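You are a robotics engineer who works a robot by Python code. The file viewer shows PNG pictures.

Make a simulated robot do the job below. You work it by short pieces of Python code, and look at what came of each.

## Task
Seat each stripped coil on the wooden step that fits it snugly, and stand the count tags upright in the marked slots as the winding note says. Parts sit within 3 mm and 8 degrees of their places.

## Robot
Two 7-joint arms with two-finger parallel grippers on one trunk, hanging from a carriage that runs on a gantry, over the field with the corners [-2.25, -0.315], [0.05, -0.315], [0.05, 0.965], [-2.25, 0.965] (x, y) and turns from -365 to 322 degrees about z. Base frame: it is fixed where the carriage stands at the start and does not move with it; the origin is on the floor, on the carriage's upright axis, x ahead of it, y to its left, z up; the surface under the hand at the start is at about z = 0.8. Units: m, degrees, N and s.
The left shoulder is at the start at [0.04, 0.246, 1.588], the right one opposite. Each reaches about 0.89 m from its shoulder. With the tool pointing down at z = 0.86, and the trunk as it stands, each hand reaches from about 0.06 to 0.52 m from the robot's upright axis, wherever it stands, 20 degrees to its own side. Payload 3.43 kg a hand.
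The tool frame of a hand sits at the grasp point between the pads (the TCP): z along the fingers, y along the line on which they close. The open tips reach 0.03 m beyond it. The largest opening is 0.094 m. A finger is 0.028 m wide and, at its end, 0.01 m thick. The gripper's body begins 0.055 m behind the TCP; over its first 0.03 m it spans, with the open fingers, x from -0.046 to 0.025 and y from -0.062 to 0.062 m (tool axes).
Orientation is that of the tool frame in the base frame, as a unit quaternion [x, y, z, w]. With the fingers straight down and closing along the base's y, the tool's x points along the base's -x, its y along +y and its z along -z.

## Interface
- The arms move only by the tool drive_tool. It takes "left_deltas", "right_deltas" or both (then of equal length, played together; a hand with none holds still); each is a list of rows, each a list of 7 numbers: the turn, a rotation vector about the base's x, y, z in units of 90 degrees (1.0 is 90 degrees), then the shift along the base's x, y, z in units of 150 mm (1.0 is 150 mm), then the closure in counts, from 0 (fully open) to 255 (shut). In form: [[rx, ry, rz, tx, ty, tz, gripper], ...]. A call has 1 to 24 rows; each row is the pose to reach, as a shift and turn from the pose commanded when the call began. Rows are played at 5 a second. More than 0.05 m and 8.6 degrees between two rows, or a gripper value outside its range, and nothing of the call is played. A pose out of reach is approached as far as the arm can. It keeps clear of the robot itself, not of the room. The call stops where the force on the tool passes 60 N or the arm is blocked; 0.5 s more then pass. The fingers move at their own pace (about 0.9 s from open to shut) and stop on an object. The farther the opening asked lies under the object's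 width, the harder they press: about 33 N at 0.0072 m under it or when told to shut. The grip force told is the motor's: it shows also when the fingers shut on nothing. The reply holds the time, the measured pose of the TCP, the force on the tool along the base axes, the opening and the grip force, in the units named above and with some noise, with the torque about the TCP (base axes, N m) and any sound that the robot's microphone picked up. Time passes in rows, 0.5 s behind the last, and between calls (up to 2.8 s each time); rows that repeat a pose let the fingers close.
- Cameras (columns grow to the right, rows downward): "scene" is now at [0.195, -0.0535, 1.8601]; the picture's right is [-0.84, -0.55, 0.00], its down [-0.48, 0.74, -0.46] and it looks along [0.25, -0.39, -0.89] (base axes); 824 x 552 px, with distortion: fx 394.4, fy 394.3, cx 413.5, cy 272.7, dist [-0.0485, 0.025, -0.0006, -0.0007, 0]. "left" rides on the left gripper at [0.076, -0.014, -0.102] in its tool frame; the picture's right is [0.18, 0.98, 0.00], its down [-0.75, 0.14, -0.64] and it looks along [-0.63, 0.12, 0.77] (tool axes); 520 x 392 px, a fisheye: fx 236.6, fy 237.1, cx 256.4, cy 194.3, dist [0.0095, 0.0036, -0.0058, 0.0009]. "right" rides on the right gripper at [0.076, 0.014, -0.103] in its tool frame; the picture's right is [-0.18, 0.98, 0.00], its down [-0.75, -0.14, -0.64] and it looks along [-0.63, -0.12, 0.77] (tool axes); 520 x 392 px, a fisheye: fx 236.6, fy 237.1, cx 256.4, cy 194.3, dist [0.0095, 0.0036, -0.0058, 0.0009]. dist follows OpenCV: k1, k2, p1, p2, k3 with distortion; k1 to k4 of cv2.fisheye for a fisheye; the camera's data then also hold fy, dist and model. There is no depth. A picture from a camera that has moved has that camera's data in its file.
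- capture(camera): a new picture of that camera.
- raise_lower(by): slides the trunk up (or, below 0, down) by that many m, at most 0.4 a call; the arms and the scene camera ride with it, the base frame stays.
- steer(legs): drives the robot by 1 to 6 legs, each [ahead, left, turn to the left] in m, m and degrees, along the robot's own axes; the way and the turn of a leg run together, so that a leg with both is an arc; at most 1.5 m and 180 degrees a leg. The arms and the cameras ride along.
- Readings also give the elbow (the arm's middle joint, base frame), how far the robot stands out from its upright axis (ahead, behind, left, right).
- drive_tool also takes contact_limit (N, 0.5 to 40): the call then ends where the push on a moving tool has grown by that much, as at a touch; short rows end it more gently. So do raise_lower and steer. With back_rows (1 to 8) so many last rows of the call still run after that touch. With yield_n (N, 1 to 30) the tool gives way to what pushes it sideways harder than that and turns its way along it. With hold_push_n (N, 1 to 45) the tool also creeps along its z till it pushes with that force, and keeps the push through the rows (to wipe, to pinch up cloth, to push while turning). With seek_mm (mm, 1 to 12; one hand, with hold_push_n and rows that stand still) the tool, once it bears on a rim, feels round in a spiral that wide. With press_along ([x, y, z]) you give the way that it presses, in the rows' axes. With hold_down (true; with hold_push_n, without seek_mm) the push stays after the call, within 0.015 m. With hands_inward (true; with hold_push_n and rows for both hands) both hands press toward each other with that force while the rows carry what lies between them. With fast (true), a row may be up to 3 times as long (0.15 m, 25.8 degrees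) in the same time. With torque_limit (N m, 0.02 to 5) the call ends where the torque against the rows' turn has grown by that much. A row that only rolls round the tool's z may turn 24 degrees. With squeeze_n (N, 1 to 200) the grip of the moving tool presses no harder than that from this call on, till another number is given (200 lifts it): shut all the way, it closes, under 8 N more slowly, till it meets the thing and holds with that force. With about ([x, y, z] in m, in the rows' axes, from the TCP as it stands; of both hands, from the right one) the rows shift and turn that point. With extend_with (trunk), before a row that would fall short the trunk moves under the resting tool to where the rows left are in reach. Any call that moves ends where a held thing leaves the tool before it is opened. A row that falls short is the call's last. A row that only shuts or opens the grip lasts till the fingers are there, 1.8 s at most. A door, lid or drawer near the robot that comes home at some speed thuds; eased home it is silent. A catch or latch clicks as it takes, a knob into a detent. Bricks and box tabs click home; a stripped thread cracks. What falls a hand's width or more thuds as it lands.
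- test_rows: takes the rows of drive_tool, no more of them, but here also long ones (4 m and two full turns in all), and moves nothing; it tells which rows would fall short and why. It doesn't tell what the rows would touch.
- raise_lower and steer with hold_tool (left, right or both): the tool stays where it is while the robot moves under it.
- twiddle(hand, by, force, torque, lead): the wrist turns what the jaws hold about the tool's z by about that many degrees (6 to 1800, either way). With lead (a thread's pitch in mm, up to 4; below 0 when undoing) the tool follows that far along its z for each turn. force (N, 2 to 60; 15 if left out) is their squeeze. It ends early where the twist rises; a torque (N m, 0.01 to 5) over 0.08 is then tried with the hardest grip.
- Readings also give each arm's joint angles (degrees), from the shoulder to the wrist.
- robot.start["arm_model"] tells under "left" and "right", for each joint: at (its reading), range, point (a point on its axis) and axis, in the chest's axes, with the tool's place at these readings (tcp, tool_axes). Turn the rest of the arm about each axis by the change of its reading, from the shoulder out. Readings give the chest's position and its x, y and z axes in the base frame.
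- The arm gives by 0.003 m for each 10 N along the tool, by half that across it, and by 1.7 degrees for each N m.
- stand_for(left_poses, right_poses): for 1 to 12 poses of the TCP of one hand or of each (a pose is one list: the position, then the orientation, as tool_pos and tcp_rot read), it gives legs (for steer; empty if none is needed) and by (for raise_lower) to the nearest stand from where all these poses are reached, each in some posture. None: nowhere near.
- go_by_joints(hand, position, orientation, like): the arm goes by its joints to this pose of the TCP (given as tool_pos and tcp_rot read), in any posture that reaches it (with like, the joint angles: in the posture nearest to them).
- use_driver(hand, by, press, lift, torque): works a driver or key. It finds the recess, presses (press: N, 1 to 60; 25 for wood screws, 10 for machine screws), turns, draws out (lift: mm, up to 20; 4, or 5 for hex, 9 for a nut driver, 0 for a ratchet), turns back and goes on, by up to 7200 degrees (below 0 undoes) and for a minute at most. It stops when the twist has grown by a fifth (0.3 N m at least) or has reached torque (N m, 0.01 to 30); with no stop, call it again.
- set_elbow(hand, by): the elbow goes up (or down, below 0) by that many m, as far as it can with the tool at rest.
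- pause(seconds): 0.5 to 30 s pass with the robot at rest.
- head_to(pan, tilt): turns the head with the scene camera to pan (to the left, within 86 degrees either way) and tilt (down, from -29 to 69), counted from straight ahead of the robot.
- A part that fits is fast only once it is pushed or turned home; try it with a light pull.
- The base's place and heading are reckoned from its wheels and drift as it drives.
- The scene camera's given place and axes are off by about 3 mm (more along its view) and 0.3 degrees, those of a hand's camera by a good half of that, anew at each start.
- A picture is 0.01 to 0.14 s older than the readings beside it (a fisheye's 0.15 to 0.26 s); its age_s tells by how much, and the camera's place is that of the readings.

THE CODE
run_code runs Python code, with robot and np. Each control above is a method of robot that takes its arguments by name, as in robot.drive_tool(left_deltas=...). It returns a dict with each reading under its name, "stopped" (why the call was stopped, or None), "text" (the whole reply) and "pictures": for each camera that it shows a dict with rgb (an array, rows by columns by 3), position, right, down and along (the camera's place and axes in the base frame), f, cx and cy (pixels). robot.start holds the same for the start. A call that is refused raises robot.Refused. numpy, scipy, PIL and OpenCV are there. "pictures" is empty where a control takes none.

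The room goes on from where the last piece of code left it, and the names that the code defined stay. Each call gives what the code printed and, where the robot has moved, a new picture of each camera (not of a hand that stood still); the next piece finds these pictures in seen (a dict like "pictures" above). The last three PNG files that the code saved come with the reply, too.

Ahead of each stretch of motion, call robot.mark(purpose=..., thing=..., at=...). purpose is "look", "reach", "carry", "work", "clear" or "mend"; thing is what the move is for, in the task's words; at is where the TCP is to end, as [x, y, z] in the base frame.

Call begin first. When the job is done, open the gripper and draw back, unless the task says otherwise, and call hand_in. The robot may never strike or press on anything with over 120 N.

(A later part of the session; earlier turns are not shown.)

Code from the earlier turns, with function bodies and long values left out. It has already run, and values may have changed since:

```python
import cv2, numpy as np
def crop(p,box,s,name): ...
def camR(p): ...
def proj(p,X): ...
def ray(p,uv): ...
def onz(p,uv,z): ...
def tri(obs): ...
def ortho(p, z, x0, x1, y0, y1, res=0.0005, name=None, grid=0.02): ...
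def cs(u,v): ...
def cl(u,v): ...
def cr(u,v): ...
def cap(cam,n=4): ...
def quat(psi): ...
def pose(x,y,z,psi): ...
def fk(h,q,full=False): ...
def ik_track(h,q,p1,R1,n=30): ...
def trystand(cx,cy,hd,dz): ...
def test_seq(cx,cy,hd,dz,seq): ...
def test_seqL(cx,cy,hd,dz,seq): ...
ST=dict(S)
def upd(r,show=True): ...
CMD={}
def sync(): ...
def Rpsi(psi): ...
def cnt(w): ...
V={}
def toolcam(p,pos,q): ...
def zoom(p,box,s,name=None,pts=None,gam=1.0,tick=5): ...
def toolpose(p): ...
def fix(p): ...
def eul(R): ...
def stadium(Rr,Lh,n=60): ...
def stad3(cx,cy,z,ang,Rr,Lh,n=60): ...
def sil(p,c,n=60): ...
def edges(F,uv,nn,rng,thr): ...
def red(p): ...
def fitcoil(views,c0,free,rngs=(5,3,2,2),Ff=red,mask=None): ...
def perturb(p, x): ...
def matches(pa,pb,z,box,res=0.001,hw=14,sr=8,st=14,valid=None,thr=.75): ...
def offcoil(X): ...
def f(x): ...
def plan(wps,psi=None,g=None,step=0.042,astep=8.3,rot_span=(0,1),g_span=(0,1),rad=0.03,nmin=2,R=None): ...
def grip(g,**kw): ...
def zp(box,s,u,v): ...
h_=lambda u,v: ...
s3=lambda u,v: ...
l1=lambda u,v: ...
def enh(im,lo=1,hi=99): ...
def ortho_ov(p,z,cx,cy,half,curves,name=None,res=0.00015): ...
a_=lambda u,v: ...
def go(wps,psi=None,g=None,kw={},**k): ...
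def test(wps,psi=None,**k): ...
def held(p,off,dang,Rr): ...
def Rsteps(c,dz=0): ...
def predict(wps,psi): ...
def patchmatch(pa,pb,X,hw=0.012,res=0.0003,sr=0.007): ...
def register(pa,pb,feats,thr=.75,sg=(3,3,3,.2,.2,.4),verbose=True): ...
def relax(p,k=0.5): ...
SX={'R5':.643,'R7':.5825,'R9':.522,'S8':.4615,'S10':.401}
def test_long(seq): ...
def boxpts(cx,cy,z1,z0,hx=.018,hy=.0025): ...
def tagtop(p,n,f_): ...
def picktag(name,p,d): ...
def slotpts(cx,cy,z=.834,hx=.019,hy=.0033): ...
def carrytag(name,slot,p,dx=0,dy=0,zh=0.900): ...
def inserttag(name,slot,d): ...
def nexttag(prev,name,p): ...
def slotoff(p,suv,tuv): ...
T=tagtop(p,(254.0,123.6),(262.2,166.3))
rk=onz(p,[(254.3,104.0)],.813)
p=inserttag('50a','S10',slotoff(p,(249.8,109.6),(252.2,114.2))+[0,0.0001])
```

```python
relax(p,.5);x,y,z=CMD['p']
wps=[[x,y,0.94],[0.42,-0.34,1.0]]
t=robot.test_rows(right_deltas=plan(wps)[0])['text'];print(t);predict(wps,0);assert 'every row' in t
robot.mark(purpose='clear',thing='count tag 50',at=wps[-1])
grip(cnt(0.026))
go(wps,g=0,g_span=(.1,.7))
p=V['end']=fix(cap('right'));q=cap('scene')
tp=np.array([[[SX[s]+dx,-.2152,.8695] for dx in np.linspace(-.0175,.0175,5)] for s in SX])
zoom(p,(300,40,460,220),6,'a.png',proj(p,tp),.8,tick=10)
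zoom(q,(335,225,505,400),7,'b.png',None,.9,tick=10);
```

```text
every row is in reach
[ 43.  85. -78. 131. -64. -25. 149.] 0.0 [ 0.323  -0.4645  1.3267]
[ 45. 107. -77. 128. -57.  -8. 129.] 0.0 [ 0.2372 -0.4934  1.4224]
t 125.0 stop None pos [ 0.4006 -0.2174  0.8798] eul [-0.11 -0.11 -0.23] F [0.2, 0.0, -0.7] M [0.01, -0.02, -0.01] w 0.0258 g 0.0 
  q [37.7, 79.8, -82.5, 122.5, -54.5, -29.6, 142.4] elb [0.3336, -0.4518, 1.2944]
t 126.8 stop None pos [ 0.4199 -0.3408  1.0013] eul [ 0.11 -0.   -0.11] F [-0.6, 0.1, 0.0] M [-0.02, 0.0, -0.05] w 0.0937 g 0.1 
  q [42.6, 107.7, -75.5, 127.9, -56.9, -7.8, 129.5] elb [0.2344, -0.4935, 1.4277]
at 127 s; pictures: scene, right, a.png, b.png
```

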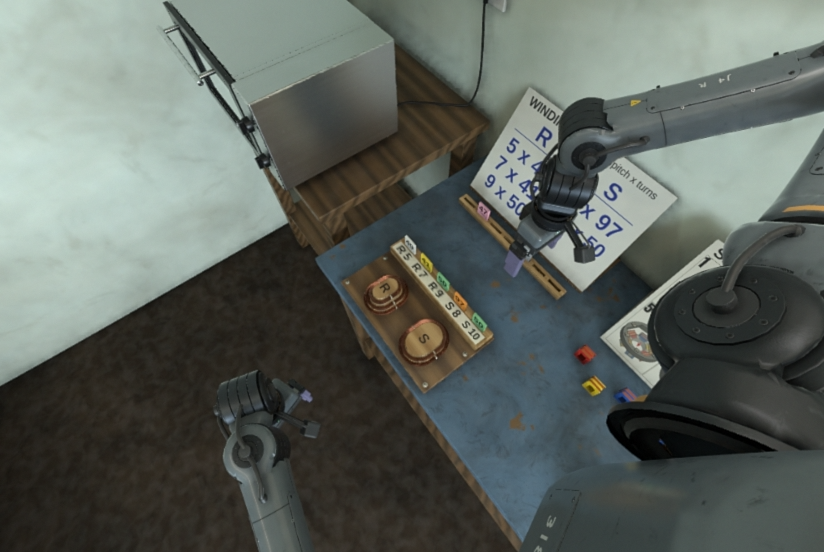

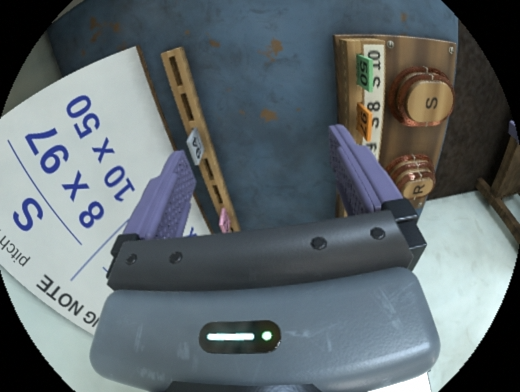

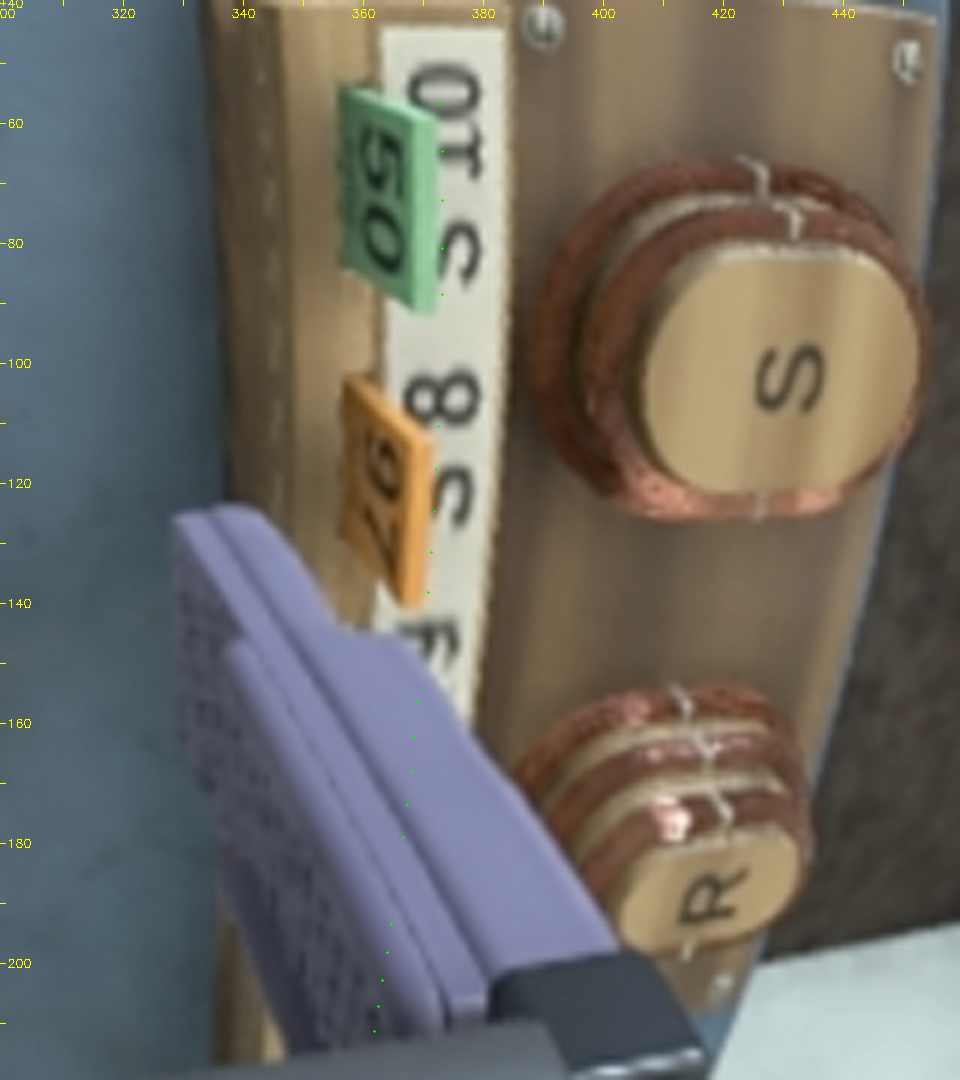

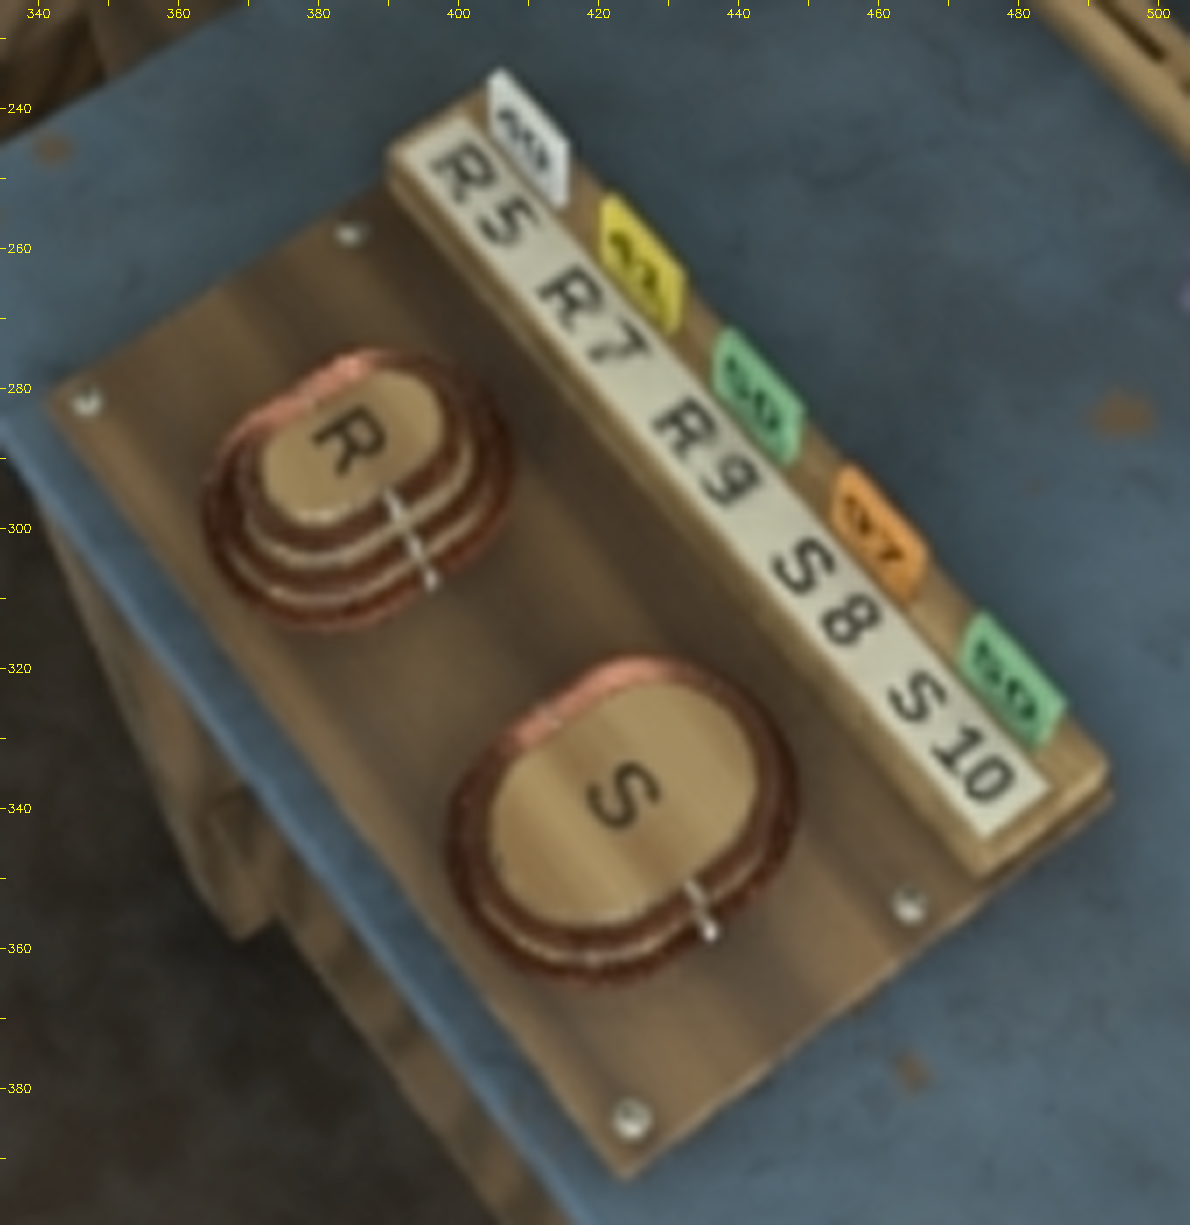

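Request:
hand_in()

```text
Handed in.
```

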